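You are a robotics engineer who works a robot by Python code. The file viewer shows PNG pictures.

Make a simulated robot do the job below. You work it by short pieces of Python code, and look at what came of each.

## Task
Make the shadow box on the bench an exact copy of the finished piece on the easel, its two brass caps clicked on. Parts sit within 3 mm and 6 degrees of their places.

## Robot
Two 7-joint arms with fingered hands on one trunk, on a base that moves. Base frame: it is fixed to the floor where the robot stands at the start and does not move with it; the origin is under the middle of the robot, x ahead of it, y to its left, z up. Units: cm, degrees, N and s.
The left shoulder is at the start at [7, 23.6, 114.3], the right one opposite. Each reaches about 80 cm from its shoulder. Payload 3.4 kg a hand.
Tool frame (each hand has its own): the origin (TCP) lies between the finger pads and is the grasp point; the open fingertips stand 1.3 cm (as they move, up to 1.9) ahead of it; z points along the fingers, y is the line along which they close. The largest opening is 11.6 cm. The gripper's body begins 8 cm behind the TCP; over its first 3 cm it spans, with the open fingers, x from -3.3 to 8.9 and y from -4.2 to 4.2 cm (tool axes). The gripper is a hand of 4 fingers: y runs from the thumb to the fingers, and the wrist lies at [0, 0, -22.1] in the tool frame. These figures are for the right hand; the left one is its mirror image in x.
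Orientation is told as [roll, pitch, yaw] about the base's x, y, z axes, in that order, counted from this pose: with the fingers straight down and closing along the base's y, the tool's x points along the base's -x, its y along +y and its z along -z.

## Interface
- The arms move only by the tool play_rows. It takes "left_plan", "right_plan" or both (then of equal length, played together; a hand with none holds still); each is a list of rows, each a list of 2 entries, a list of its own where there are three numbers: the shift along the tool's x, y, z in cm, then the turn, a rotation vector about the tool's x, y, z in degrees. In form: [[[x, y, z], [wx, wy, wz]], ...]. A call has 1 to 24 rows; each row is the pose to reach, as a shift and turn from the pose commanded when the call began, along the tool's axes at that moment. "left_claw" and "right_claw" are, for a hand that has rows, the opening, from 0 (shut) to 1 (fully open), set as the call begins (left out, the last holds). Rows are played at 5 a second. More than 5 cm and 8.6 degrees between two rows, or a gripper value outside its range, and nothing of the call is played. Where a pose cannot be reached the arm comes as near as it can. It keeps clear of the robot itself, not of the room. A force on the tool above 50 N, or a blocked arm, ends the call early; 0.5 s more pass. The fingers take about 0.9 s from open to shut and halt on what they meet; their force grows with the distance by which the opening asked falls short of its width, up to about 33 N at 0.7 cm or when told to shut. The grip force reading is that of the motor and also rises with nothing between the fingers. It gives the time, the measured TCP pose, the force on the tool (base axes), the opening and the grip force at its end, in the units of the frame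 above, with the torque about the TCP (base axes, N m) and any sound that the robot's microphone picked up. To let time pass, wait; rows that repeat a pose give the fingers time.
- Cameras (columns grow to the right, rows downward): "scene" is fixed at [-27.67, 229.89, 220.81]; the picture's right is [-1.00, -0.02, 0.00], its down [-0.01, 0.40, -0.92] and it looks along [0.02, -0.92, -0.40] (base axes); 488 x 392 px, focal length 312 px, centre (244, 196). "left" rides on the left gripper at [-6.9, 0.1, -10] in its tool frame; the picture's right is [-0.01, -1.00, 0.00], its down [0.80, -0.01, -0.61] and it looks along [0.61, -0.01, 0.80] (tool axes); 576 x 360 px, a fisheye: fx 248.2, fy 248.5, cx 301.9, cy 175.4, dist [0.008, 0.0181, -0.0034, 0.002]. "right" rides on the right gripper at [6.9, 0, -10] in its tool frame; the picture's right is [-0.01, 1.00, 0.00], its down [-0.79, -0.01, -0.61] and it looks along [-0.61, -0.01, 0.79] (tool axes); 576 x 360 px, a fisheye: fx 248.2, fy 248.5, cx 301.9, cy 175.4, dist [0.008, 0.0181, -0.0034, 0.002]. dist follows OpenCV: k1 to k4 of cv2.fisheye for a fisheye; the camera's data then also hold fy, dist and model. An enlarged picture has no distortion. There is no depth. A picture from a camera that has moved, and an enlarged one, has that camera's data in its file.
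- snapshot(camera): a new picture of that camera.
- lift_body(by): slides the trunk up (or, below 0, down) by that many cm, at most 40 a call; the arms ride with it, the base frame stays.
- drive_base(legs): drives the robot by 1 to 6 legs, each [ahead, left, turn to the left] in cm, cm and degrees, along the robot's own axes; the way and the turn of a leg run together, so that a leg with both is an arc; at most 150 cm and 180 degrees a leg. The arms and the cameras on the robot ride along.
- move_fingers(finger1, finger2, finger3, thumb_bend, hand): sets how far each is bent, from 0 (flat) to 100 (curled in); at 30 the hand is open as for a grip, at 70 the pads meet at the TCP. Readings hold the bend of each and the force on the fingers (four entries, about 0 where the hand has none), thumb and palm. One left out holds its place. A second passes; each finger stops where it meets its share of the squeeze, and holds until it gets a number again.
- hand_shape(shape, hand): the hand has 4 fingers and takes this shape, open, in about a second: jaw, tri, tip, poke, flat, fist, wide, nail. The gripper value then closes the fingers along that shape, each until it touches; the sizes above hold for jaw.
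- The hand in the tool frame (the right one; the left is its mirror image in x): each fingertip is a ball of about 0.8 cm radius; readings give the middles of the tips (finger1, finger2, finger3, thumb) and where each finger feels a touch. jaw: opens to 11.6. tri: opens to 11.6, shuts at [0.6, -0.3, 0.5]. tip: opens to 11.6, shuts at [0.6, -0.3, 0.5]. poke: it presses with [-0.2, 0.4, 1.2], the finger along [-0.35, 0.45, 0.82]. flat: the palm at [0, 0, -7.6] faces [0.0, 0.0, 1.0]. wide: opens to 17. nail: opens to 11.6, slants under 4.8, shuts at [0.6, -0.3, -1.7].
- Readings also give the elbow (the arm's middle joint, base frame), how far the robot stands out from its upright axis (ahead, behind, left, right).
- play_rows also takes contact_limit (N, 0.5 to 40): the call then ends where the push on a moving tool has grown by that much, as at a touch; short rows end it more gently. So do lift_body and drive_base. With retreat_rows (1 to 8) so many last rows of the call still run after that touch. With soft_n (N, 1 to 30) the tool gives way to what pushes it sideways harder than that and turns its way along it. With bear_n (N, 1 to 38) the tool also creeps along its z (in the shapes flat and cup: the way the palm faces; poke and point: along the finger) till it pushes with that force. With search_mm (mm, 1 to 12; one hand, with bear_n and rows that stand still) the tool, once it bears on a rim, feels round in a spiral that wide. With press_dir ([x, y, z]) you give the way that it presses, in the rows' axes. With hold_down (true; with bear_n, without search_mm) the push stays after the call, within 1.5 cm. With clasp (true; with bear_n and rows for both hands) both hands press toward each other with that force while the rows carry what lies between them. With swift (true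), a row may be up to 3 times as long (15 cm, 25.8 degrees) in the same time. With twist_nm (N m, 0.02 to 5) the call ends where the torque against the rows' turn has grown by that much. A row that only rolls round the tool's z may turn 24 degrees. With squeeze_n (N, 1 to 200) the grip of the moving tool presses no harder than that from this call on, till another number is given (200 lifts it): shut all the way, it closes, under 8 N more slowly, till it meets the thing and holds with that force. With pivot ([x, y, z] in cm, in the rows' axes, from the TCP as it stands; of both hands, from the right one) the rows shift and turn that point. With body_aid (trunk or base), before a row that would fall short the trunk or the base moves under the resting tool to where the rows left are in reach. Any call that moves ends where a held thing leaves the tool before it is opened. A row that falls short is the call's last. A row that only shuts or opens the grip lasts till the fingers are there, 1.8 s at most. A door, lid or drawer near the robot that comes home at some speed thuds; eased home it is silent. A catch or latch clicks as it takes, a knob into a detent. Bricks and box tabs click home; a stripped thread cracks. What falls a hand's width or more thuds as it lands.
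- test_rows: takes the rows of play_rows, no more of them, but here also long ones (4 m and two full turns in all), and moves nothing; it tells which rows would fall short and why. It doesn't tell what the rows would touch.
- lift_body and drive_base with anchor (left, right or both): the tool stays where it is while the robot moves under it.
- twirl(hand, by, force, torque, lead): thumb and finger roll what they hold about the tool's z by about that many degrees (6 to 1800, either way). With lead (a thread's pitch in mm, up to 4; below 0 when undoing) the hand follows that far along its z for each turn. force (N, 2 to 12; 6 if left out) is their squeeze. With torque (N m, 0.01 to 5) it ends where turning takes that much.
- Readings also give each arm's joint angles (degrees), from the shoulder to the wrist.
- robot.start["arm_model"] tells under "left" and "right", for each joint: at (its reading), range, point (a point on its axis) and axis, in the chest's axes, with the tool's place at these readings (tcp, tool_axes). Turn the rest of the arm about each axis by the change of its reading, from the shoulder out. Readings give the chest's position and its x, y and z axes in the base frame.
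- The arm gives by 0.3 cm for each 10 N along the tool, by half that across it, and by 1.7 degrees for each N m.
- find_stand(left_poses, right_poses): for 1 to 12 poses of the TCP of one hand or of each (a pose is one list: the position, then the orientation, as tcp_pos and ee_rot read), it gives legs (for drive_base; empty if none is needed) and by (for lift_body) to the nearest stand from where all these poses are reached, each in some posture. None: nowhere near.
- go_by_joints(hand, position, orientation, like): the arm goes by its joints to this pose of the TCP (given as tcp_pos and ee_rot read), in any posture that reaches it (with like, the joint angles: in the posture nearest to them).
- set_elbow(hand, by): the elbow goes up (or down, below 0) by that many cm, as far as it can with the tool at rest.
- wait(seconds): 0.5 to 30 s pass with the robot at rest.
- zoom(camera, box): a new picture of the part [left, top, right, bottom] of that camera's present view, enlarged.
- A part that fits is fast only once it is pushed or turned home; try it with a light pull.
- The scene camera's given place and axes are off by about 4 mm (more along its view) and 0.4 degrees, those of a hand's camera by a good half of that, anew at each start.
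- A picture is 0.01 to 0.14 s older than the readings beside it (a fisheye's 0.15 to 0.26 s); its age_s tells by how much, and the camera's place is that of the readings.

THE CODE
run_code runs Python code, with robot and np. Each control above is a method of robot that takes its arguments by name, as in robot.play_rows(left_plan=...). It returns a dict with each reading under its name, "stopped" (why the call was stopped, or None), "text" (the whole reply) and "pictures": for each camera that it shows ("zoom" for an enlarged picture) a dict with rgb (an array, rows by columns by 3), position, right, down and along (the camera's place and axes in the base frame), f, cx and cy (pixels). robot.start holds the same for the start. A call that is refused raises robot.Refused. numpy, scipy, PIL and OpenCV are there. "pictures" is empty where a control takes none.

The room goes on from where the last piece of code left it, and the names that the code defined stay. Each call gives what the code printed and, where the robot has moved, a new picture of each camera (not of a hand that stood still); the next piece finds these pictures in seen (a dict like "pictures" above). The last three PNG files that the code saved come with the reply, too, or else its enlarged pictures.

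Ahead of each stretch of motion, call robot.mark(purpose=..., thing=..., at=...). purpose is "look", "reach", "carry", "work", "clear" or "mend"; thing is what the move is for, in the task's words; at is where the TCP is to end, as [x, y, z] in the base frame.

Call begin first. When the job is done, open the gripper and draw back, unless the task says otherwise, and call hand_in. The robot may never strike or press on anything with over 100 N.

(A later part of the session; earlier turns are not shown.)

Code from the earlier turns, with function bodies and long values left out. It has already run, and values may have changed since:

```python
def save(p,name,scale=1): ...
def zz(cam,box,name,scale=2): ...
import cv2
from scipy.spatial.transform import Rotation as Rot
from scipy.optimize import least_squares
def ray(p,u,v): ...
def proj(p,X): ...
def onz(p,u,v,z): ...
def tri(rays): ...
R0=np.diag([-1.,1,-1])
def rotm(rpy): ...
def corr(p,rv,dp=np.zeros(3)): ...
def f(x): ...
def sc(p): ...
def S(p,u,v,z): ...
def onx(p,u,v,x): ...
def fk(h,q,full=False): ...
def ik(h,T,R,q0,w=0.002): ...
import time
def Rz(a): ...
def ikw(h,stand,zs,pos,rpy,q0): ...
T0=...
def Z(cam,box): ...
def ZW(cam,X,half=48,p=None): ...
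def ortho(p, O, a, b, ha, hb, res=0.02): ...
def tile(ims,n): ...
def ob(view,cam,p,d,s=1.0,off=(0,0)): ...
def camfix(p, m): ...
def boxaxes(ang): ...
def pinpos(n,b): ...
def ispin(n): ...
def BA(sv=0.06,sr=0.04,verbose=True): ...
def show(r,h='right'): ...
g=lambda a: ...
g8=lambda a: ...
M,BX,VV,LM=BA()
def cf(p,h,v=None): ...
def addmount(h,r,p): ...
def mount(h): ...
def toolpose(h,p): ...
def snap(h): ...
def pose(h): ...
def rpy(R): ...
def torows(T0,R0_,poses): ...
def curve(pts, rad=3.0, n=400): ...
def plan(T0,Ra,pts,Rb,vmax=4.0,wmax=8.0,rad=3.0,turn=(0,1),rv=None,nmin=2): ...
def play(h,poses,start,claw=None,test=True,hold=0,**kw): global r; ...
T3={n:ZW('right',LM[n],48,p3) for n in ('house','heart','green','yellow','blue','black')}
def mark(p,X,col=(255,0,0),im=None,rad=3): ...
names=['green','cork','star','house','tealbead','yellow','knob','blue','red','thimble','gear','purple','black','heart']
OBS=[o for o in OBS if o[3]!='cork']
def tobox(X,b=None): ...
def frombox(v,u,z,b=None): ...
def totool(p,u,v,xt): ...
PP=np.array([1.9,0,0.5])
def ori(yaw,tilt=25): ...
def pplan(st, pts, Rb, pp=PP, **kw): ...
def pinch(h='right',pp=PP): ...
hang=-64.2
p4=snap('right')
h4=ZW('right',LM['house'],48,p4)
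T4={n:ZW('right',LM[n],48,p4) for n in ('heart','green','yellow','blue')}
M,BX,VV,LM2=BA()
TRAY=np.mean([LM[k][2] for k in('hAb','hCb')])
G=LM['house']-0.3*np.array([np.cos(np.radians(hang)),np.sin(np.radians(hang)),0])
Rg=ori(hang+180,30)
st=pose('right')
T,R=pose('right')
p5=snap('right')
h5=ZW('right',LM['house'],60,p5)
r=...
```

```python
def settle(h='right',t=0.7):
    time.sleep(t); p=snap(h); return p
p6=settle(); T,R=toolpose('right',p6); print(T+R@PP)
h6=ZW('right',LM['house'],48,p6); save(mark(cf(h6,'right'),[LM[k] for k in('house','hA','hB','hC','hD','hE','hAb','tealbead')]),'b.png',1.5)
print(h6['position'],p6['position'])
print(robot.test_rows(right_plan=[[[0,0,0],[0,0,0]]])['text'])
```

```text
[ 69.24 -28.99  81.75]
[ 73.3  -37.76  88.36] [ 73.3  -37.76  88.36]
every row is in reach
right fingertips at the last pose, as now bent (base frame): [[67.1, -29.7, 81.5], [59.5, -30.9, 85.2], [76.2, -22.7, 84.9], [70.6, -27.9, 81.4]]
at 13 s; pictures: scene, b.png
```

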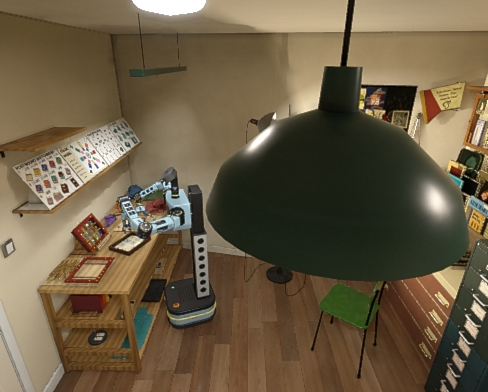

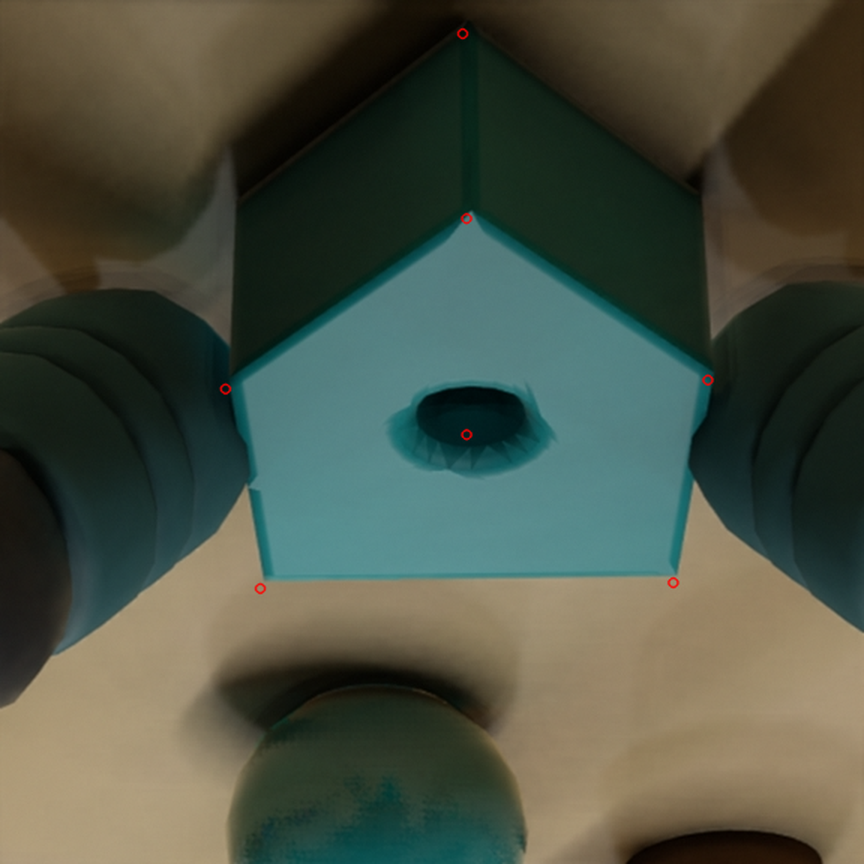

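```python
def fitpose(p,model,uv,x0=None,sig=None):
    # model: points in the object's frame; gives R,t in the base frame
    R0_,t0=x0
    def f(x):
        Rr=Rot.from_rotvec(x[:3]).as_matrix()@R0_
        e=(proj(p,np.array(model)@Rr.T+t0+x[3:])-np.array(uv)).ravel()
        return np.r_[e,x/sig] if sig is not None else e
    s=least_squares(f,np.zeros(6)); return Rot.from_rotvec(s.x[:3]).as_matrix()@R0_,t0+s.x[3:],np.sqrt(np.mean(s.fun[:2*len(uv)]**2))
Ro=Rz(hang); to=np.array([*LM['house'][:2],TRAY])
hk=('hA','hB','hC','hD','hE','hAb'); HM=[Ro.T@(LM[k]-to) for k in hk]; print(np.array(HM))
Rf,tf,e=fitpose(cf(h6,'right'),HM,np.array([(470,209),(712,372),(675,576),(264,581),(230,380),(468,20)])/1.5,(Ro,to))
print(tf-to,Rot.from_matrix(Rf@Ro.T).as_rotvec(degrees=True),e)
T,R=toolpose('right',p6)
OB=R.T@(tf-T); ORot=R.T@Ro; print('hole bottom in tool',OB)
Xp=pinpos('p11',BX); Rp=Rz(BX[3])@ORot.T; print(rpy(Rp))
robot.mark(purpose='carry',thing='teal house trinket',at=[float(x) for x in Xp-[0,0,.69]-Rp@OB])
st=(T,R)
ps=pplan(st,[tf+[0,0,5],Xp+[0,0,4.2],Xp+[0,0,1.5]],Rp,pp=OB,turn=(0.08,0.9),rad=[2.5,2.0])
play('right',ps,st); show(r)
p7=settle(); T,R=toolpose('right',p7); print(T+R@OB-Xp,Rot.from_matrix(Rp.T@R).as_rotvec(degrees=True))
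h7=ZW('right',T+R@OB,60,p7)
pins=[pinpos(f'p{i}{j}',BX) for i in range(3) for j in range(4)]
save(mark(cf(h7,'right'),pins+[T+R@(OB+ORot@m) for m in HM]),'b.png',1.5)
```

```text
[[ 1.8   0.01  1.17]
 [ 0.51 -1.29  1.17]
 [-1.58 -1.31  1.19]
 [-1.58  1.28  1.21]
 [ 0.49  1.3   1.2 ]
 [ 1.79  0.02  0.01]]
[ 0.   -0.05 -0.03] [-0.11  0.12 -0.04] 0.8219219610228437
hole bottom in tool [2.5  0.13 1.43]
[ -0.12 -30.21 157.3 ]
t 16.6 stopped None tcp [66.45, 13.39, 85.41] [0.3, -30.2, 157.1] F [1.2, 0.5, -0.5] Tq [0.01, 0.01, -0.01] w 2.35 grip 3.1
  tips [[1.89, 2.08, 0.8], [-1.92, 9.44, -1.37], [-1.85, -9.26, -1.09], [1.73, -1.73, 0.96]] bend [60.0, 0.0, 1.0, 70.0] ff [3.0, 0.1, 0.0, 0.1, 2.9, 0.1] q [69.2, 26.5, -76.9, 78.9, -78.8, 88.3, 2.6]
  >> right joints allow a turn about the tool's z of: [170.0, -170.0]
[-0.25  0.29  1.41] [-0.33  0.04  0.23]
at 17 s; pictures: scene, right, b.png
```

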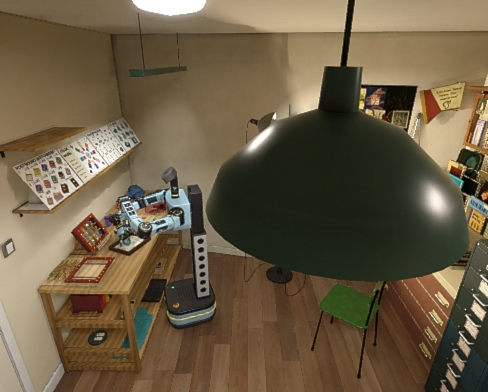

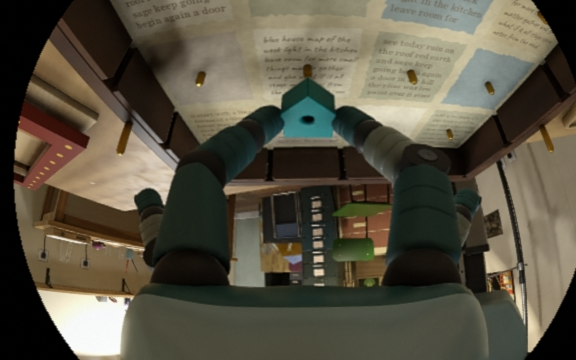

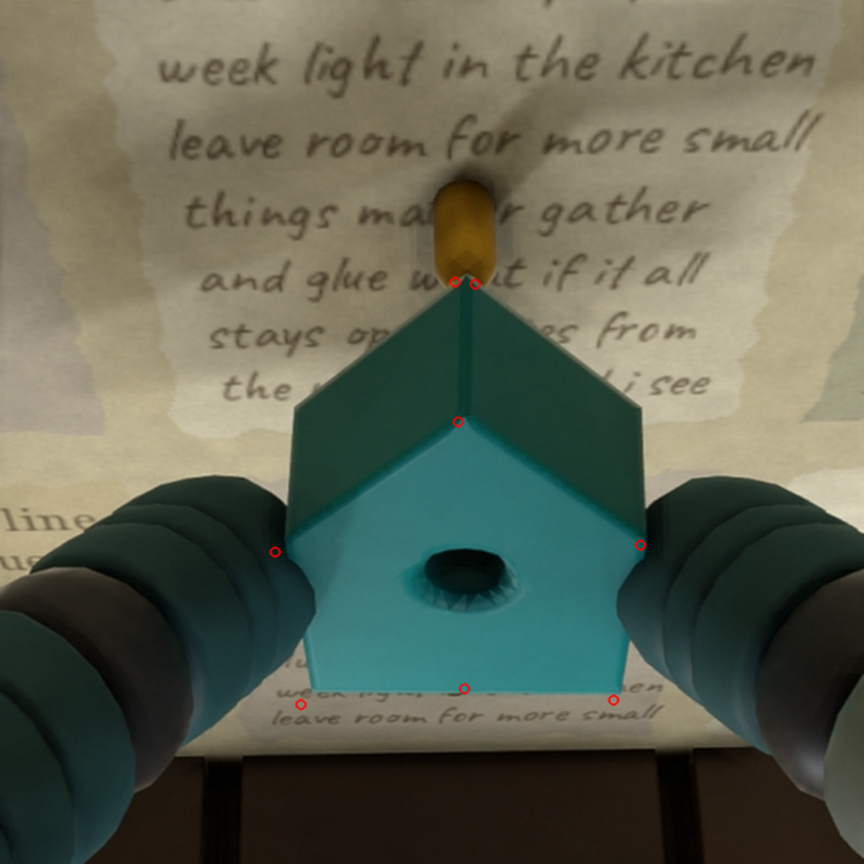

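```python
def ring(c,rad,n=24): 
    w=np.linspace(0,2*np.pi,n,endpoint=False); return np.array(c)+rad*np.stack([np.cos(w),np.sin(w),0*w],1)
def pinpts(top): return np.vstack([ring(top-[0,0,0.69],0.245),ring(top-[0,0,0.2],0.245),ring(top,0.125)])
def hullc(uv):
    h=cv2.convexHull(uv.astype(np.float32)); m=cv2.moments(h); return np.array([m['m10'],m['m01']])/m['m00'],m['m00'],h[:,0]
def findpin(h,p,top):
    z=ZW(h,top-[0,0,.35],30,p); q=cf(z,h); c,A,hl=hullc(proj(q,pinpts(top)))
    im=cv2.GaussianBlur(z['rgb'],(0,0),1.5).astype(float)+4
    m=((im[...,2]/im[...,0]<0.42)&(im[...,1]/im[...,0]>0.55)&(im[...,1]/im[...,0]<0.95)).astype(np.uint8)
    m=cv2.morphologyEx(m,cv2.MORPH_OPEN,np.ones((5,5),np.uint8))
    n,lab,stt,cen=cv2.connectedComponentsWithStats(m); best=None
    for k in range(1,n):
        if 0.4*A<stt[k,4]<1.8*A and np.linalg.norm(cen[k]-c)<1.3*np.sqrt(A):
            yy,xx=np.nonzero(lab==k); c2,A2,h2=hullc(np.stack([xx,yy],1)+0.5); best=(c2,A2/A,h2)
    return z,c,hl,best
def pinview(h,p,ids,fn='a.png',b=None):
    res=[];ims=[]; b=BX if b is None else b
    for n in ids:
        top=pinpos(n,b); z,c,hl,best=findpin(h,p,top); im=z['rgb'].copy()
        cv2.polylines(im,[np.int32(hl)],True,(255,0,0),1)
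        if best is not None:
            cv2.polylines(im,[np.int32(best[2])],True,(0,255,0),1); res.append((n,z,best[0],best[1]))
        x0,y0=np.clip(np.int32(c)-140,0,576-280); ims.append(im[y0:y0+280,x0:x0+280])
    save(tile(ims,4),fn); return res
def boxshift(h,res,b=None,sig=0.15):
    b=BX if b is None else b
    def f(x):
        e=[]
        for n,z,c,a in res:
            q=cf(z,h); top=pinpos(n,b)+x; k=np.linalg.norm(top-q['position'])/q['f']*(np.dot(top-q['position'],q['along'])/np.linalg.norm(top-q['position']))
            e+=list((hullc(proj(q,pinpts(top)))[0]-c)*k/0.02)
        return np.r_[e,x/sig]
    s=least_squares(f,np.zeros(3),diff_step=None,x_scale=0.1,jac=lambda x:np.stack([(f(x+d)-f(x-d))/0.02 for d in np.eye(3)*0.01],1)); return s.x,s.fun[:-3]*0.02
res=pinview('right',p7,['p10','p11','p12','p13','p23'])
print([(n,round(a,2)) for n,z,c,a in res])
print(boxshift('right',[x for x in res if x[0]!='p11']))
Rf,tf,e=fitpose(cf(h7,'right'),HM,np.array([(465,414),(647,540),(623,693),(311,692),(285,542),(467,273)])/1.5,(R@ORot,T+R@OB))
print('house',tf-Xp,Rot.from_matrix(Rf@Rz(BX[3]).T).as_rotvec(degrees=True),e,'in tool',R.T@(tf-T))
```

```text
[('p10', 1.12), ('p11', 1.06), ('p12', 1.1), ('p13', 1.02), ('p23', 1.11)]
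(array([-0.02,  0.15, -0.15]), array([ 0.01,  0.  , -0.05, -0.01,  0.  , -0.01,  0.04,  0.01]))
house [-0.29  0.2   1.32] [-1.96  0.21  0.55] 0.4791390980675384 in tool [2.55 0.22 1.5 ]
at 17 s; pictures: a.png
```

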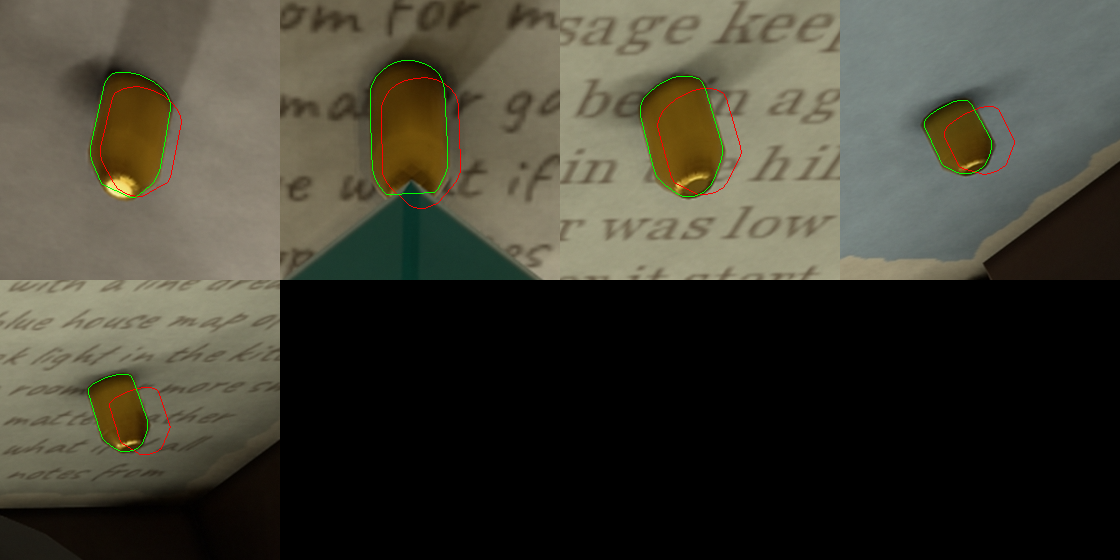

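```python
def addpins(view,h,res):
    for n,z,c,a in res:
        q=cf(z,h); top=pinpos(n,BX); uv=proj(q,top)[0]+c-hullc(proj(q,pinpts(top)))[0]
        # same weight as a 6x picture
        k=1490/z['f'] if z['f']>1490 else 1; zz_={kk:vv for kk,vv in z.items() if kk!='rgb'}; zz_.update(f=z['f']*k*0.6,cx=z['cx']*k*0.6,cy=z['cy']*k*0.6)
        OBS.append((view,h,zz_,n,uv[0]*k*0.6,uv[1]*k*0.6))
addpins('R7','right',[x for x in res if x[0]!='p11'])
M,BX,VV,LM2=BA(); LM.update(LM2); TRAY=np.mean([LM[k][2] for k in('hAb','hCb')]); FLOOR=BX[2]-0.69
sh,e=boxshift('right',res[:]); print(sh,e,TRAY,FLOOR)
Xp=pinpos('p11',BX)+sh
Rf,tf,e=fitpose(cf(h7,'right'),HM,np.array([(465,414),(647,540),(623,693),(311,692),(285,542),(467,273)])/1.5,(R@ORot,T+R@OB))
print('house',tf-Xp,Rot.from_matrix(Rf@Rz(BX[3]).T).as_rotvec(degrees=True),e)
```

```text
right [0.   0.07 0.09] [-0.2   0.19 -0.3 ] sd [0.07 0.1  0.07] [0.06 0.11 0.1 ]
left [-0.01 -0.14  0.06] [0.11 0.07 0.16] sd [0.14 0.11 0.12] [0.1  0.12 0.15]
box [ 66.69   9.82  81.51 -22.78   6.  ] [0.06 0.05 0.14 0.11 0.01]
L0 [-0.    0.02 -0.01] [-0.02  0.02  0.01]
L2 [ 0.   -0.03  0.01] [ 0.03 -0.02 -0.  ]
R0 [ 0.01 -0.01  0.  ] [-0.03 -0.02 -0.03]
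R2 [-0.   -0.   -0.01] [ 0.02 -0.    0.02]
R3 [-0.01 -0.   -0.  ] [-0.02  0.01  0.05]
R4 [ 0.02 -0.01  0.01] [-0.01 -0.02  0.  ]
R7 [-0.01  0.03  0.01] [ 0.02  0.05 -0.06]
rms 0.6930748660270007 []
[-0.04  0.04 -0.1 ] [ 0.03 -0.01 -0.03  0.02 -0.04 -0.01  0.   -0.01  0.04  0.01] 80.67386016946281 80.82181792431287
house [-0.24  0.08  1.49] [-2.03  0.22  0.65] 0.4791390980675371
at 17 s; pictures: none, as the robot has not moved
```

```python
def rel(h,offs,dR=None,pp=None,**kw):
    # offs: shifts in the base frame from the pose now commanded
    T,R=pose(h); ps=[]
    for i,o in enumerate(offs):
        Rn=R if dR is None else Rot.from_rotvec(np.array(dR)*min(1,(i+1)/2),degrees=True).as_matrix()@R
        ps.append((T+np.array(o)+(0 if pp is None else R@pp-Rn@pp),Rn))
    return play(h,ps,(T,R),**kw)
d=Xp-tf; OB=R.T@(tf-T)
rel('right',[[d[0]*.7,d[1]*.7,-0.3],[d[0],d[1],-0.7],[d[0],d[1],-1.1],[d[0],d[1],-1.5],[d[0],d[1],-1.85],[d[0],d[1],d[2]-0.69]],dR=[0,0,-0.6],pp=OB,contact_limit=2.5); show(r)
p8=settle(); T,R=toolpose('right',p8); print(T+R@OB-Xp)
h8=ZW('right',T+R@OB,60,p8)
save(mark(cf(h8,'right'),[Xp]+[Xp-[0,0,.69]+Rz(BX[3])@m for m in HM]),'b.png',1.5)
```

```text
t 18.5 stopped stopped in row 6 (right hand): the force on the tool changed by as much as was asked; the commanded pose now lies on the row's line, as far along as the tool got tcp [66.52, 13.18, 83.6] [0.1, -30.0, 156.6] F [1.9, 1.4, 0.1] Tq [0.04, -0.05, 0.01] w 2.34 grip 3.6
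  tips [[1.86, 2.15, 0.76], [-1.92, 9.44, -1.37], [-1.85, -9.26, -1.09], [1.73, -1.73, 0.96]] bend [60.0, 0.0, 1.0, 70.0] ff [2.3, 0.0, 0.1, 0.1, 3.9, 0.0] q [67.6, 26.7, -77.6, 78.0, -79.9, 86.5, 1.4]
  >> right joints allow a turn about the tool's z of: [170.0, -170.0]
  >> stopped in row 6 (right hand): the force on the tool changed by as much as was asked; the commanded pose now lies on the row's line, as far along as the tool got
[ 0.02 -0.13 -0.44]
at 18 s; pictures: scene, right, b.png
```

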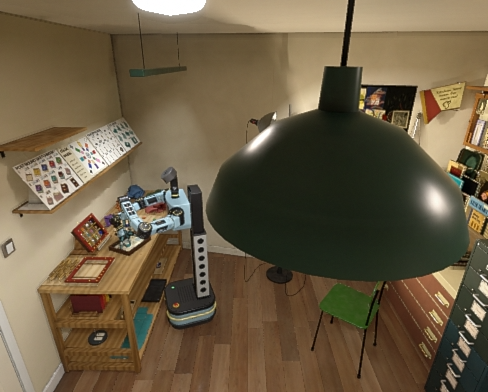

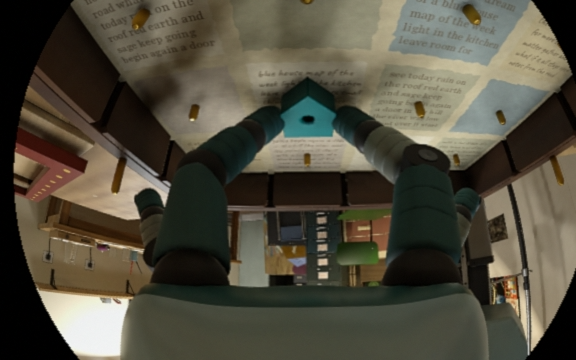

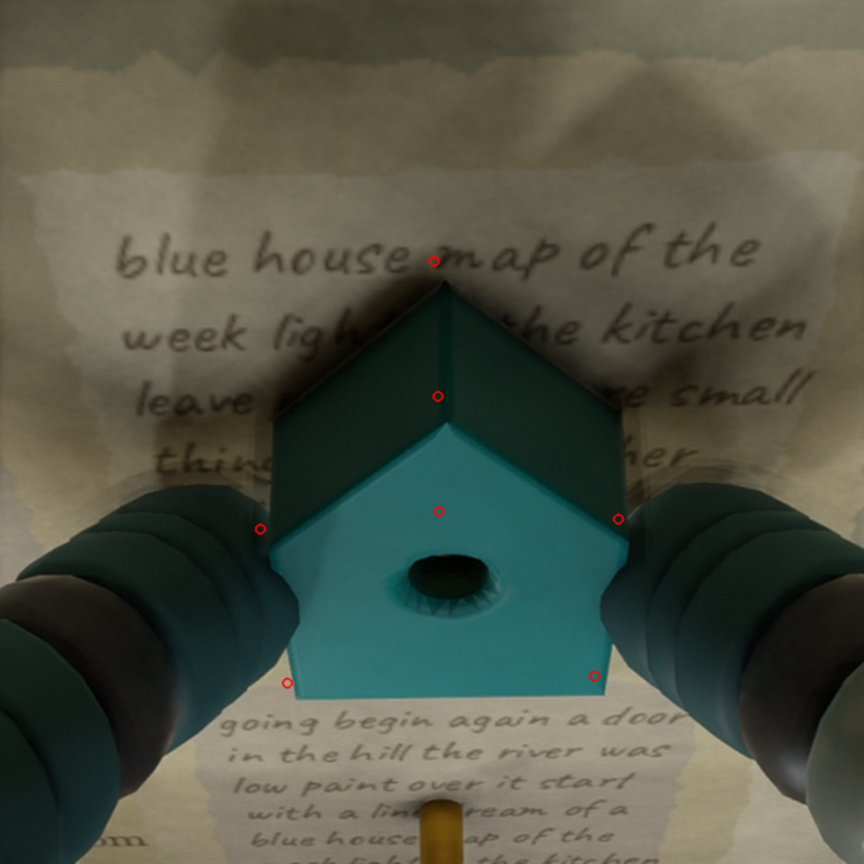

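```python
rel('right',[[0.0,0.08,-0.12],[0,0.08,-0.24]],contact_limit=4); show(r)
r=robot.move_fingers(finger1=57,thumb_bend=57,hand='right'); show(r)
p8=settle(); T,R=toolpose('right',p8); print(T+R@OB-Xp)
h8=ZW('right',Xp,60,p8)
save(mark(cf(h8,'right'),[Xp]+[Xp-[0,0,.69]+Rz(BX[3])@m for m in HM]),'b.png',1.5)
```

```text
t 19.7 stopped stopped in row 2 (right hand): the force on the tool changed by as much as was asked; the commanded pose now lies on the row's line, as far along as the tool got tcp [66.53, 13.23, 83.61] [0.0, -30.0, 156.6] F [0.7, -0.7, -1.1] Tq [-0.02, -0.02, 0.0] w 2.34 grip 3.0
  tips [[1.86, 2.15, 0.76], [-1.92, 9.44, -1.37], [-1.85, -9.26, -1.09], [1.73, -1.73, 0.96]] bend [60.0, 0.0, 1.0, 70.0] ff [3.1, 0.0, 0.0, 0.1, 3.0, 0.0] q [67.7, 26.6, -77.6, 77.9, -79.9, 86.5, 1.4]
  >> right joints allow a turn about the tool's z of: [170.0, -170.0]
  >> stopped in row 2 (right hand): the force on the tool changed by as much as was asked; the commanded pose now lies on the row's line, as far along as the tool got
t 21.0 stopped None tcp [66.61, 13.22, 83.51] [0.0, -30.1, 156.6] F [0.1, 0.5, -0.7] Tq [0.01, -0.03, 0.01] w 4.39 grip 0.1
  tips [[1.93, 2.99, 0.58], [-1.92, 9.44, -1.37], [-1.85, -9.26, -1.09], [1.79, -2.83, 0.51]] bend [54.0, 0.0, 1.0, 56.0] ff [0.0, 0.1, 0.1, 0.1, 0.0, 0.0] q [67.6, 26.5, -77.6, 77.9, -80.0, 86.4, 1.4]
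[-0.08 -0.06 -0.39]
at 21 s; pictures: scene, right, b.png
```

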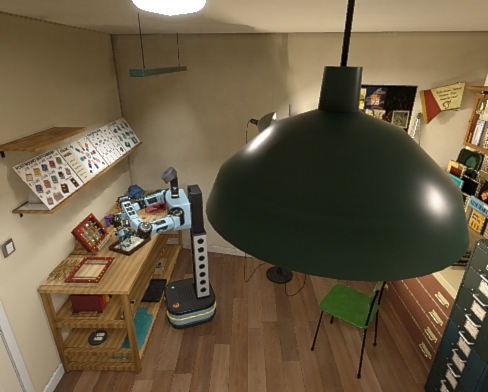

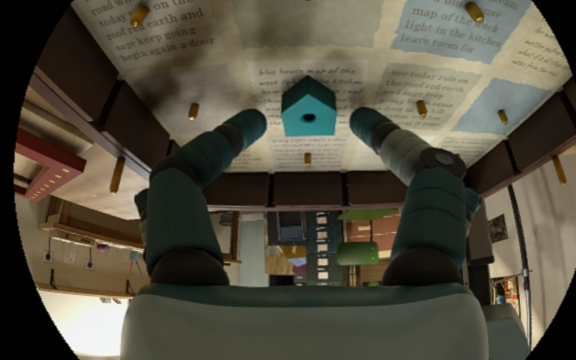

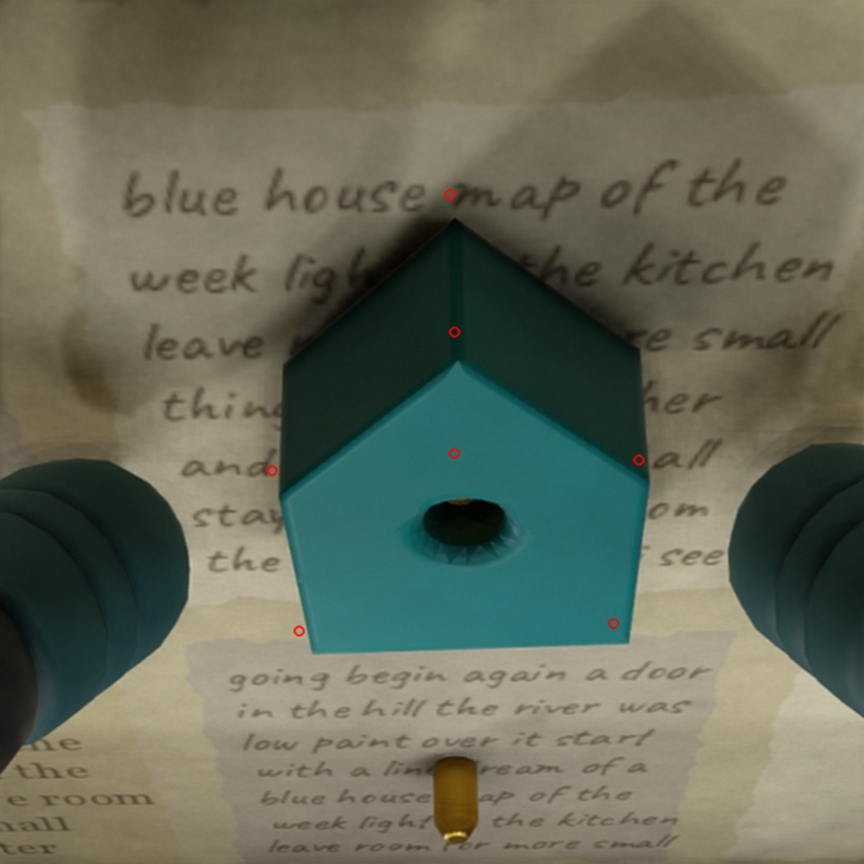

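```python
res=pinview('right',p8,['p00','p02','p10','p12','p13','p21','p23'])
print([(n,round(a,2)) for n,z,c,a in res])
sh,e=boxshift('right',res); print(sh,e)
Rf,tf,e=fitpose(cf(h8,'right'),HM,np.array([(458,360),(650,481),(630,643),(311,654),(279,497),(454,217)])/1.5,(Rz(BX[3]),Xp-[0,0,.69]))
print('house',tf-(pinpos('p11',BX)+sh-[0,0,.69]),Rot.from_matrix(Rf@Rz(BX[3]).T).as_rotvec(degrees=True),e)
zl2=ZW('left',Xp,30); save(mark(cf(zl2,'left','L2'),[pinpos('p11',BX)-[0,0,.69]+Rz(BX[3])@m for m in HM]),'b.png')
```

```text
[('p00', 1.19), ('p02', 1.13), ('p10', 1.15), ('p12', 1.18), ('p13', 1.12), ('p21', 1.16)]
[-0.   -0.02  0.22] [ 0.   -0.    0.01 -0.   -0.    0.01  0.   -0.   -0.01 -0.01  0.    0.  ]
house [-0.01 -0.03 -0.07] [-0.31 -0.35  1.53] 0.3782419625235418
at 21 s; pictures: a.png, b.png
```

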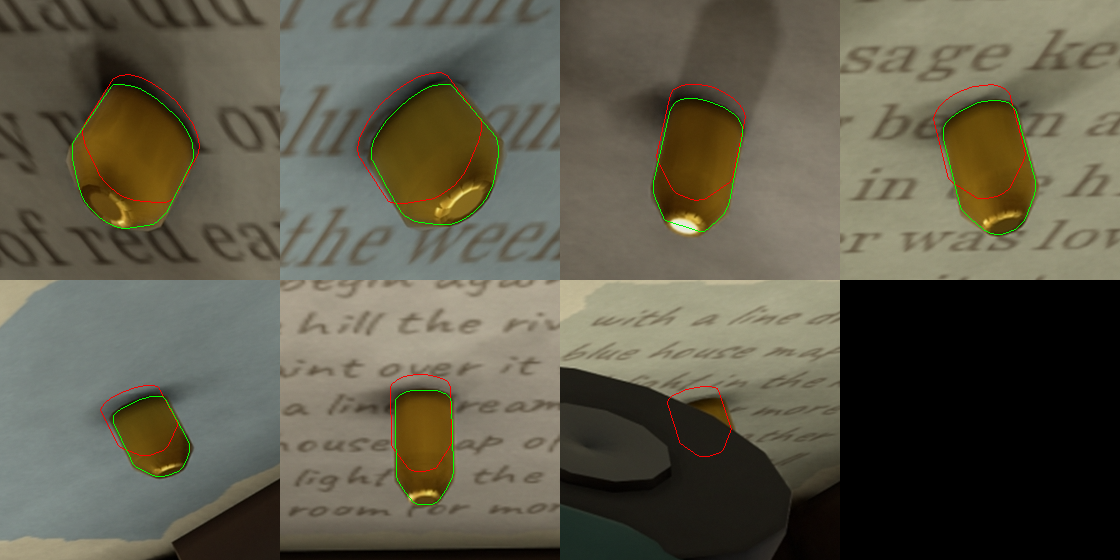

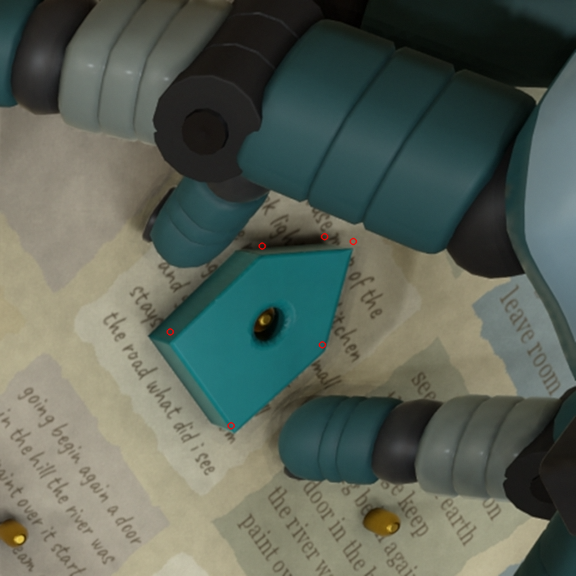

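```python
PINH=0.8
def pinpts(top): return np.vstack([ring(top-[0,0,PINH],0.25),ring(top-[0,0,0.2],0.25),ring(top,0.14)])
def yawof(R): 
    y=R[:,1]; return np.degrees(np.arctan2(-y[0],y[1]))
def goto(pts,Rb,pp=PP,h='right',turn=(0.1,0.9),rad=2.5,claw=None,vmax=4.0,**kw):
    st=pose(h); return play(h,pplan(st,pts,Rb,pp=pp,turn=turn,rad=rad,vmax=vmax),st,claw=claw,**kw)
def brief(r,h='right'):
    print('t',r['t'],'STOP' if r['stopped'] else 'ok',(r['stopped'] or '')[:90],'F',r[h+'_wrist_force'],'w',r[h+'_width'],'tips',r[h+'_fingertips'][0],r[h+'_fingertips'][3],'bend',r[h+'_bend'],'ff',r[h+'_finger forces'][:5],'q7',r[h+'_joint angles'][6])
    known=('t:','left_','right_','trunk travel','robot x','stands out','chest ','right joints allow','left joints allow','stopped in')
    for l in r['text'].split('\n'):
        if not l.startswith(known): print('  >>',l)
def hv(a): return np.array([np.cos(np.radians(a)),np.sin(np.radians(a)),0])
ang=-85.3
G=LM['heart']+0.45*hv(ang); G[2]=TRAY+1.05; Rg=ori(ang+180,30)
robot.mark(purpose='reach',thing='pink heart trinket',at=[float(x) for x in G-Rg@PP])
P=pinch(); goto([P+[0,0,5],G+[0,0,5.5],G+[0,0,2.2]],Rg); brief(r)
p=settle(); T,R=toolpose('right',p); print(T+R@PP-G)
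hz=ZW('right',LM['heart'],48,p); q=cf(hz,'right')
save(tile([mark(q,[LM['heart']]),ortho(q,LM['heart'],hv(ang-90),-hv(ang),2.4,2.4,4.8/576)],2),'a.png')
```

```text
t 24.9 ok  F [-0.1, 0.5, -0.2] w 4.18 tips [1.89, 2.76, 0.49] [1.7, -2.75, 0.43] bend [56.0, 0.0, 1.0, 55.0] ff [0.1, 0.0, 0.0, 0.0, 0.0] q7 0.7
[0.18 0.12 2.22]
at 25 s; pictures: scene, right, a.png
```

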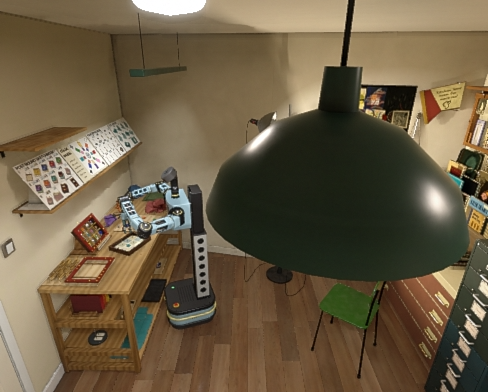

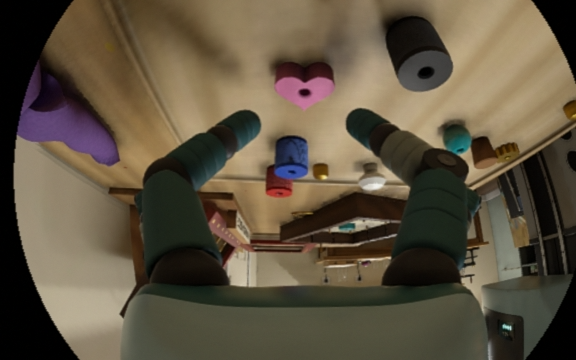

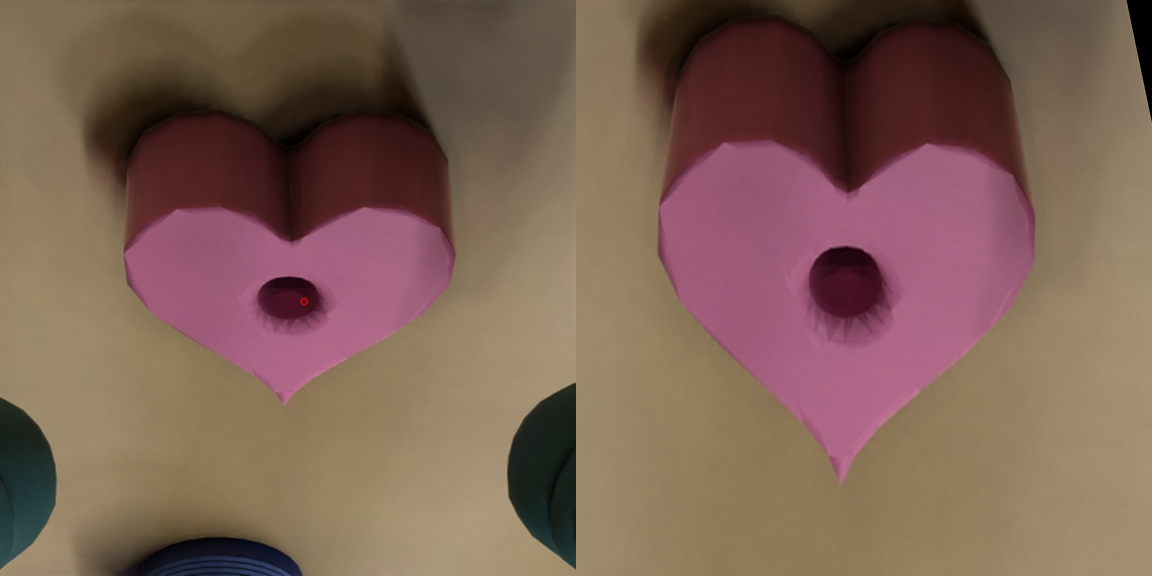

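```python
from scipy.ndimage import map_coordinates
def densify(P,step=0.06,closed=True):
    P=np.array(P,float); Q=np.vstack([P,P[:1]]) if closed else P; out=[];tan=[]
    for a,b in zip(Q[:-1],Q[1:]):
        n=max(1,int(np.linalg.norm(b-a)/step))
        for t in (np.arange(n)+.5)/n: out.append(a+(b-a)*t); tan.append((b-a)/np.linalg.norm(b-a))
    return np.array(out),np.array(tan)
def model_edges(md,q,Rm,t):
    # points and tangents (object frame) of the edges that this camera sees
    c=Rm.T@(q['position']-t); P=[];D=[]
    if 'poly' in md:
        pl=np.c_[md['poly'],np.full(len(md['poly']),md['h'])]; a,b=densify(pl); P+=[a];D+=[b]
        if md.get('low',True):
            lo=a-[0,0,md['h']]; nrm=np.c_[b[:,1],-b[:,0],0*b[:,0]]*np.sign(cv2.contourArea(np.float32(md['poly']),True))
            k=np.einsum('ij,ij->i',nrm,c-lo)/np.linalg.norm(c-lo,axis=1)>0.35; P+=[lo[k][::2]];D+=[b[k][::2]]
    else:
        pts=np.vstack([ring([0,0,z],rr,72) for rr,z in md['prof']]); uv=proj(q,pts@Rm.T+t)
        idx=cv2.convexHull(np.float32(uv),returnPoints=False)[:,0]; a,b=densify(pts[idx],0.08); k=a[:,2]>=md.get('zmin',-1); P+=[a[k]];D+=[b[k]]
        for rr,z in md.get('rings',[]):
            a,b=densify(ring([0,0,z],rr,72),0.1); P+=[a];D+=[b]
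    return np.vstack(P),np.vstack(D)
def edgefit(q,md,Rm,t,rot=(3,3,3),tr=(.3,.3,.3),ranges=(22,12,6,4),mask=None):
    lab=cv2.cvtColor(cv2.GaussianBlur(q['rgb'],(0,0),1.0),cv2.COLOR_RGB2LAB).astype(float); lab[...,0]*=0.6
    x=np.zeros(6); sig=np.r_[np.radians(rot),tr]; H,W=lab.shape[:2]
    st=lambda x:(Rot.from_rotvec(x[:3]).as_matrix()@Rm,t+x[3:])
    for rg in ranges:
        Rc,tc=st(x); P,D=model_edges(md,q,Rc,tc); uv=proj(q,P@Rc.T+tc); tg=proj(q,(P+D*0.01)@Rc.T+tc)-uv; tg/=np.linalg.norm(tg,axis=1)[:,None]+1e-9; n=np.c_[tg[:,1],-tg[:,0]]
        ok=(uv>rg+4).all(1)&(uv[:,0]<W-rg-4)&(uv[:,1]<H-rg-4)
        if mask is not None: ok&=mask(P@Rc.T+tc,uv)
        P,uv,n=P[ok],uv[ok],n[ok]
        s=np.arange(-rg-2,rg+2.1,0.5); g=uv[:,None,:]+s[None,:,None]*n[:,None,:]-0.5
        v=np.stack([map_coordinates(lab[...,k],[g[...,1],g[...,0]],order=1) for k in range(3)],-1)
        d=np.linalg.norm(v[:,8:]-v[:,:-8],axis=2)+np.linalg.norm(v[:,5:-3]-v[:,3:-5],axis=2); ss=s[4:-4]
        k=np.argmax(d*np.exp(-0.5*(ss/(rg*1.2))**2),1); off=ss[k]; w=np.clip(d[np.arange(len(k)),k]/15,0,1)**2; tgt=uv+n*off[:,None]
        def f(x):
            Rc,tc=st(x); e=np.einsum('ij,ij->i',proj(q,P@Rc.T+tc)-tgt,n); c=max(1.0,rg/5)
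            return np.r_[w*np.sign(e)*np.sqrt(np.log1p((e/c)**2))*0.7,x/sig]
        x=least_squares(f,x,x_scale=sig).x
    Rc,tc=st(x); e=np.einsum('ij,ij->i',proj(q,P@Rc.T+tc)-tgt,n)
    im=q['rgb'].copy()
    for (u,v_),ee in zip(proj(q,P@Rc.T+tc),e): cv2.circle(im,(int((u-.5)*16),int((v_-.5)*16)),12,(0,255,0) if abs(ee)<1.5 else (255,0,0),-1,cv2.LINE_AA,4)
    return Rc,tc,im,float(np.mean(abs(e)<1.5))
o=ortho(q,LM['heart'],hv(ang-90),-hv(ang),2.4,2.4,4.8/576).astype(int)
m=((o[...,2]>105)&(o[...,0]>o[...,1]+40)).astype(np.uint8); m=cv2.morphologyEx(m,cv2.MORPH_CLOSE,np.ones((3,3),np.uint8))
c=max(cv2.findContours(m,cv2.RETR_EXTERNAL,cv2.CHAIN_APPROX_NONE)[0],key=cv2.contourArea); c=cv2.approxPolyDP(c,1.8,True)[:,0]+0.5
hc=np.array([846-576,294.]); W_=(c-hc)/120; ang2=ang-1.6
Wd=W_[:,:1]*hv(ang-90)[None]-W_[:,1:]*hv(ang)[None]
MD={'heart':{'poly':(Wd@Rz(ang2))[:,:2],'h':1.2},'house':{'poly':np.array([[1.8,0],[.5,-1.3],[-1.58,-1.3],[-1.58,1.3],[.5,1.3]]),'h':1.2}}
t0=LM['heart']+(hc[0]-288)/120*hv(ang-90)-(hc[1]-288)/120*hv(ang)-[0,0,1.2]
Rf,tf,im,g=edgefit(q,MD['heart'],Rz(ang2),t0,rot=(.1,.1,2),tr=(.2,.2,.05)); print(tf-t0,g,rpy(Rf@R0)); save(im,'a.png')
def descend(Gm,h='right',dyaw=0,pp=PP,lim=4,n=3):
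    T,R=pose(h); d=Gm-(T+R@pp)
    offs=[np.r_[d[:2]*min(1,(k+1)/(n-1)),d[2]*(1-(1-(k+1)/n)**1.4)] for k in range(n)]
    return rel(h,offs,dR=[0,0,dyaw],pp=pp,contact_limit=lim)
def descend_from(p,Gm,h='right',dyaw=0,pp=PP,lim=4,n=3):
    T,R=toolpose(h,p); d=Gm-(T+R@pp)
    offs=[np.r_[d[:2]*min(1,(k+1)/(n-1)),d[2]*(1-(1-(k+1)/n)**1.4)] for k in range(n)]
    return rel(h,offs,dR=[0,0,dyaw],pp=pp,contact_limit=lim)
G=tf+0.49*hv(ang2)+[0,0,1.1]
descend_from(p,G,dyaw=(ang2+180)-yawof(R)); brief(r)
if not r['stopped']:
    r=robot.move_fingers(finger1=64,thumb_bend=64,hand='right'); brief(r)
    p=settle(); T,R=toolpose('right',p); hz=ZW('right',tf+[0,0,.6],48,p); q=cf(hz,'right')
    Rf,tf2,im,g=edgefit(q,MD['heart'],Rf,tf); print(tf2-tf,g,rpy(Rf@R0)); save(im,'b.png'); OB=R.T@(tf2-T); ORot=R.T@Rf; print(OB,T+R@PP-G)
```

```text
[ 0.02 -0.14  0.11] 0.8411764705882353 [  0.05   0.01 -86.98]
t 26.2 ok  F [0.7, 0.2, -0.1] w 4.18 tips [1.89, 2.76, 0.49] [1.7, -2.75, 0.43] bend [56.0, 0.0, 1.0, 55.0] ff [0.1, 0.0, 0.0, 0.1, 0.1] q7 -0.3
t 27.5 ok  F [1.0, 0.8, 2.5] w 2.76 tips [1.88, 2.77, 0.57] [1.92, -1.51, 0.41] bend [56.0, 0.0, 1.0, 64.0] ff [6.0, 0.0, 0.1, 0.1, 5.9] q7 -0.2
[-0.46 -0.19  0.12] 0.7705882352941177 [  0.8    0.25 -88.46]
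[2.16 0.3  1.76] [-0.16 -0.09  0.24]
at 28 s; pictures: scene, right, a.png, b.png
```

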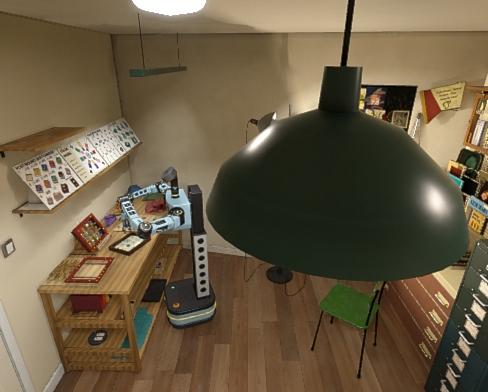

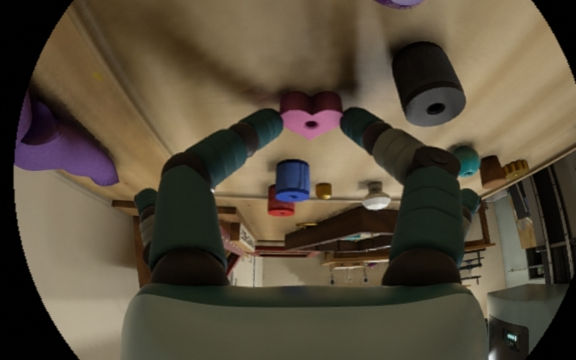

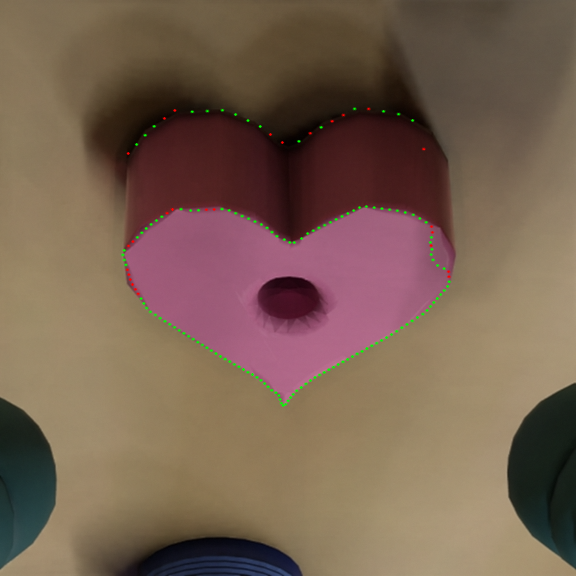

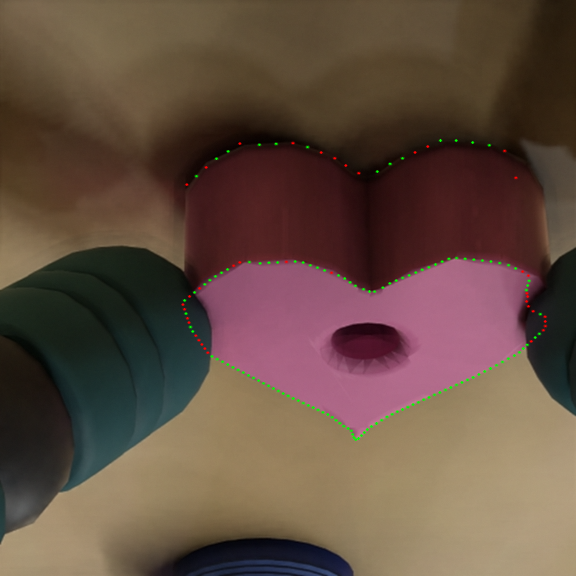

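```python
pl=MD['heart']['poly']; 
side=pl[pl[:,1]>0.03] if np.sum(pl[:,1]>0.03)<np.sum(pl[:,1]<-0.03) else pl[pl[:,1]<-0.03]*[1,-1]
side=side[np.argsort(np.arctan2(side[:,1],side[:,0]))]
mid=pl[abs(pl[:,1])<0.08]; xn,xt=mid[:,0].max(),mid[:,0].min()
base=np.vstack([[xn,0],side,[xt,0],(side*[1,-1])[::-1]])
for nm,qq in (('R3',cf(T3['heart'],'right','R3')),('R4',cf(T4['heart'],'right','R4')),('R0',cf(T0[2],'right','R0'))):
    t0=LM['heart']-[0,0,1.2]
    Ra,ta,im,g=edgefit(qq,{'poly':base,'h':1.2,'low':False},Rz(-87),t0,rot=(.1,.1,2),tr=(1,1,1),ranges=(8,5,3))
    print(nm,ta-t0,g,'scale',np.linalg.norm(t0+[0,0,1.2]-qq['position'])/np.linalg.norm(ta+[0,0,1.2]-qq['position']))
print(np.ptp(base,axis=0))
```

```text
R3 [-0.2  -0.22  0.46] 0.9507042253521126 scale 1.0298043745202523
R4 [-0.19 -0.31  0.34] 0.9647887323943662 scale 1.0333649739634463
R0 [-1.68  0.03  1.1 ] 0.9929577464788732 scale 1.0341686753872255
[2.81 3.13]
at 28 s; pictures: none, as the robot has not moved
```

```python
MD['heart']['poly']=base*1.032
Rf,tf2,im,g=edgefit(q,MD['heart'],Rf,tf2+(tf2-q['position'])*0.03,tr=(.5,.5,.5)); print(tf2-tf,g,rpy(Rf@R0)); OB=R.T@(tf2-T); ORot=R.T@Rf
tips=np.array(r['right_fingertips'])[[0,3]]
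print('tips in heart frame',(tips-OB)@ORot)
hz2=ZW('right',tf2+[0,0,1],80,p); q2=cf(hz2,'right'); im2=q2['rgb'].copy()
def drawtips(q,T,R,tips,im):
    for t in tips:
        X=T+R@t; d=X-q['position']; d/=np.linalg.norm(d); a=np.cross(d,[0,0,1]);a/=np.linalg.norm(a);b=np.cross(d,a)
        im=mark(q,[X+0.8*(a*np.cos(w)+b*np.sin(w)) for w in np.linspace(0,6.28,30)]+[X],im=im,rad=1)
    return im
save(tile([im,drawtips(q2,T,R,tips,im2)],2),'a.png')
```

```text
[-0.48  0.04 -0.03] 0.7430167597765364 [  1.06   0.17 -88.45]
tips in heart frame [[ 0.66 -2.41  1.37]
 [ 0.65  1.87  1.41]]
at 28 s; pictures: a.png
```

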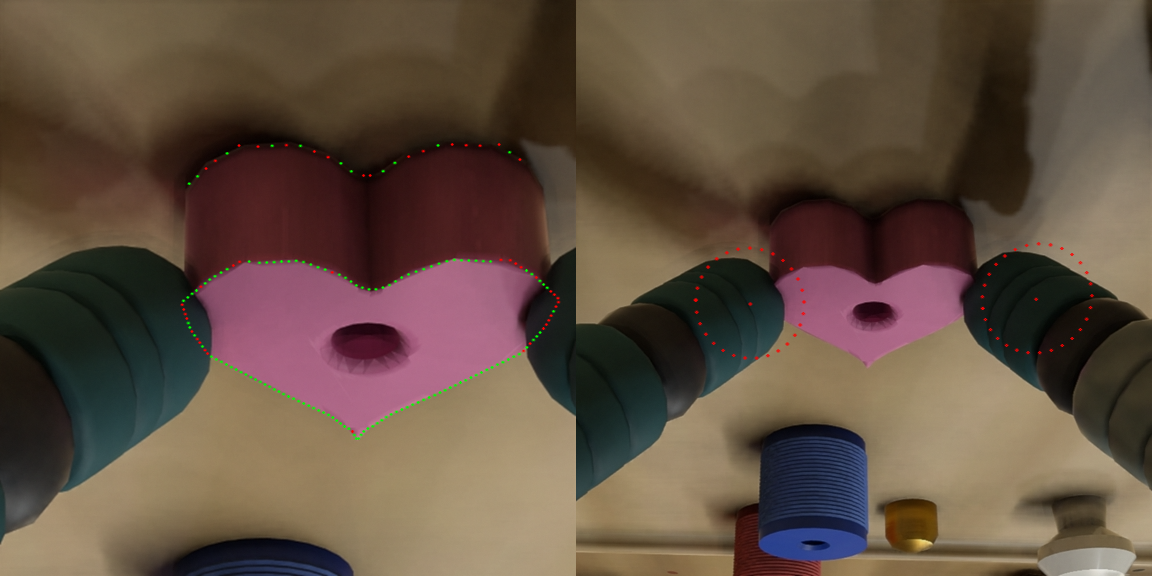

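```python
Xp=pinpos('p12',BX); Rp=Rz(BX[3])@ORot.T
Rp=Rz(BX[3]-rpy(Rf@R0)[2])@R
robot.mark(purpose='carry',thing='pink heart trinket',at=[float(x) for x in Xp-[0,0,PINH]-Rp@OB])
rel('right',[[0,0,.4],[0,0,1.0]]); brief(r)
def inhand(name,OB,ORot,t=0.7,h='right',half=48,**kw):
    p=settle(h,t); T,R=toolpose(h,p); md=MD[name]; hh=md.get('h') or max(z for _,z in md['prof'])
    q=cf(ZW(h,T+R@(OB+ORot@[0,0,hh/2]),half,p),h)
    Rf,tf,im,g=edgefit(q,md,R@ORot,T+R@OB,**kw)
    return p,T,R,Rf,tf,R.T@(tf-T),R.T@Rf,im,g
ims=[]
for t_ in (0.3,1.0):
    p,T,R,Rf,tf,OB2,OR2,im,g=inhand('heart',OB,ORot,t_); print(OB2-OB,Rot.from_matrix(OR2@ORot.T).as_rotvec(degrees=True),g); ims.append(im)
save(tile(ims,2),'a.png')
```

```text
t 28.5 ok  F [0.3, -0.7, -0.6] w 2.33 tips [1.81, 2.06, 0.55] [1.8, -1.9, 0.6] bend [62.0, 0.0, 1.0, 64.0] ff [0.0, 0.0, 0.0, 0.1, 0.1] q7 0.5
[-0.22 -0.11  0.25] [-4.67 -4.84 -3.47] 0.5251396648044693
[-0.22 -0.16  0.2 ] [-2.65 -5.38 -2.69] 0.40331491712707185
at 28 s; pictures: scene, right, a.png
```

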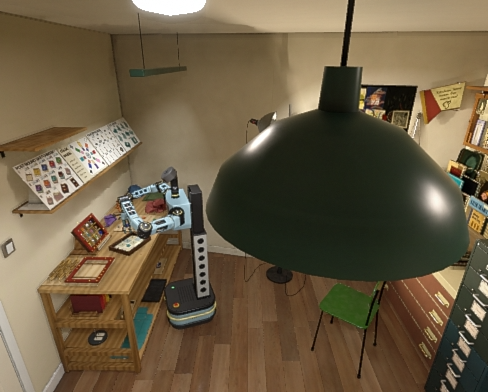

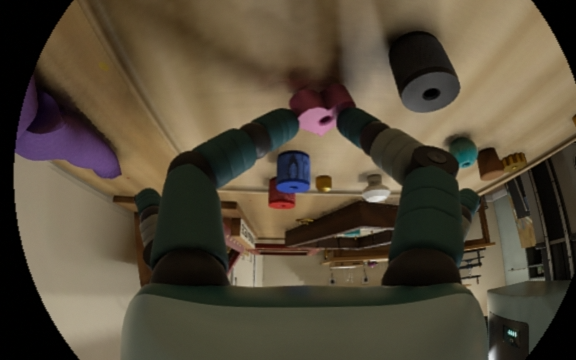

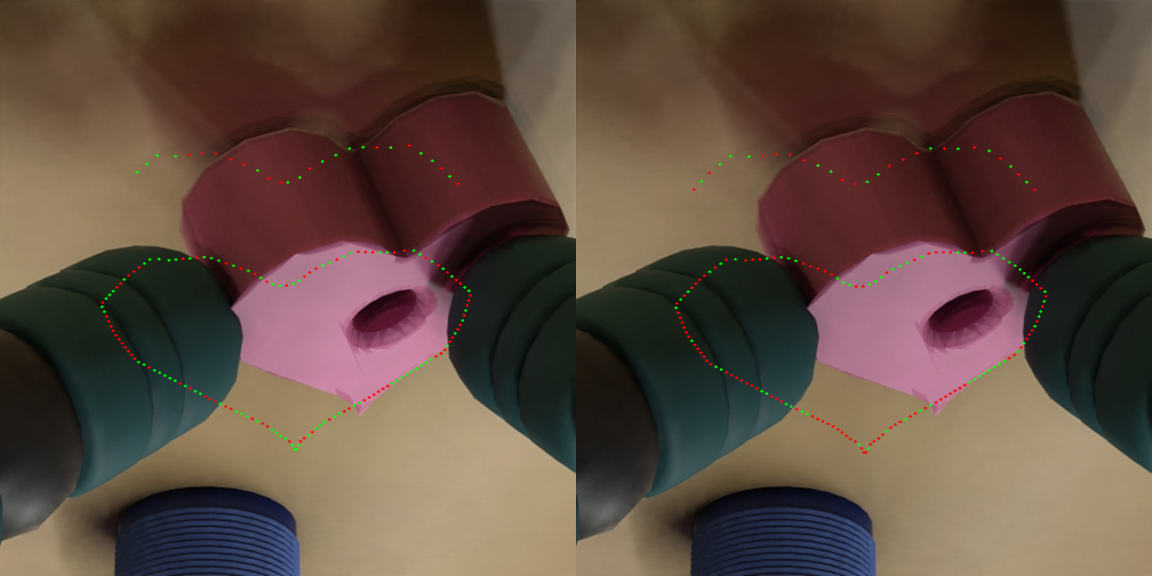

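```python
robot.mark(purpose='mend',thing='pink heart trinket',at=[float(x) for x in T])
r=robot.move_fingers(finger1=54,thumb_bend=54,hand='right'); brief(r)
p=settle(); T,R=toolpose('right',p); hz=ZW('right',tf2+[0,0,.6],60,p); q=cf(hz,'right')
save(tile([drawtips(q,T,R,np.array(r['right_fingertips'])[[0,3]],q['rgb'].copy()),ortho(q,tf2+[0,0,1.2],hv(ang-90),-hv(ang),2.4,2.4,4.8/576)],2),'a.png')
```

```text
t 29.6 ok  F [0.1, -0.5, -0.3] w 4.54 tips [1.94, 2.92, 0.54] [1.81, -3.09, 0.55] bend [55.0, 0.0, 1.0, 55.0] ff [0.0, 0.0, 0.1, 0.0, 0.0] q7 0.5
at 30 s; pictures: scene, right, a.png
```

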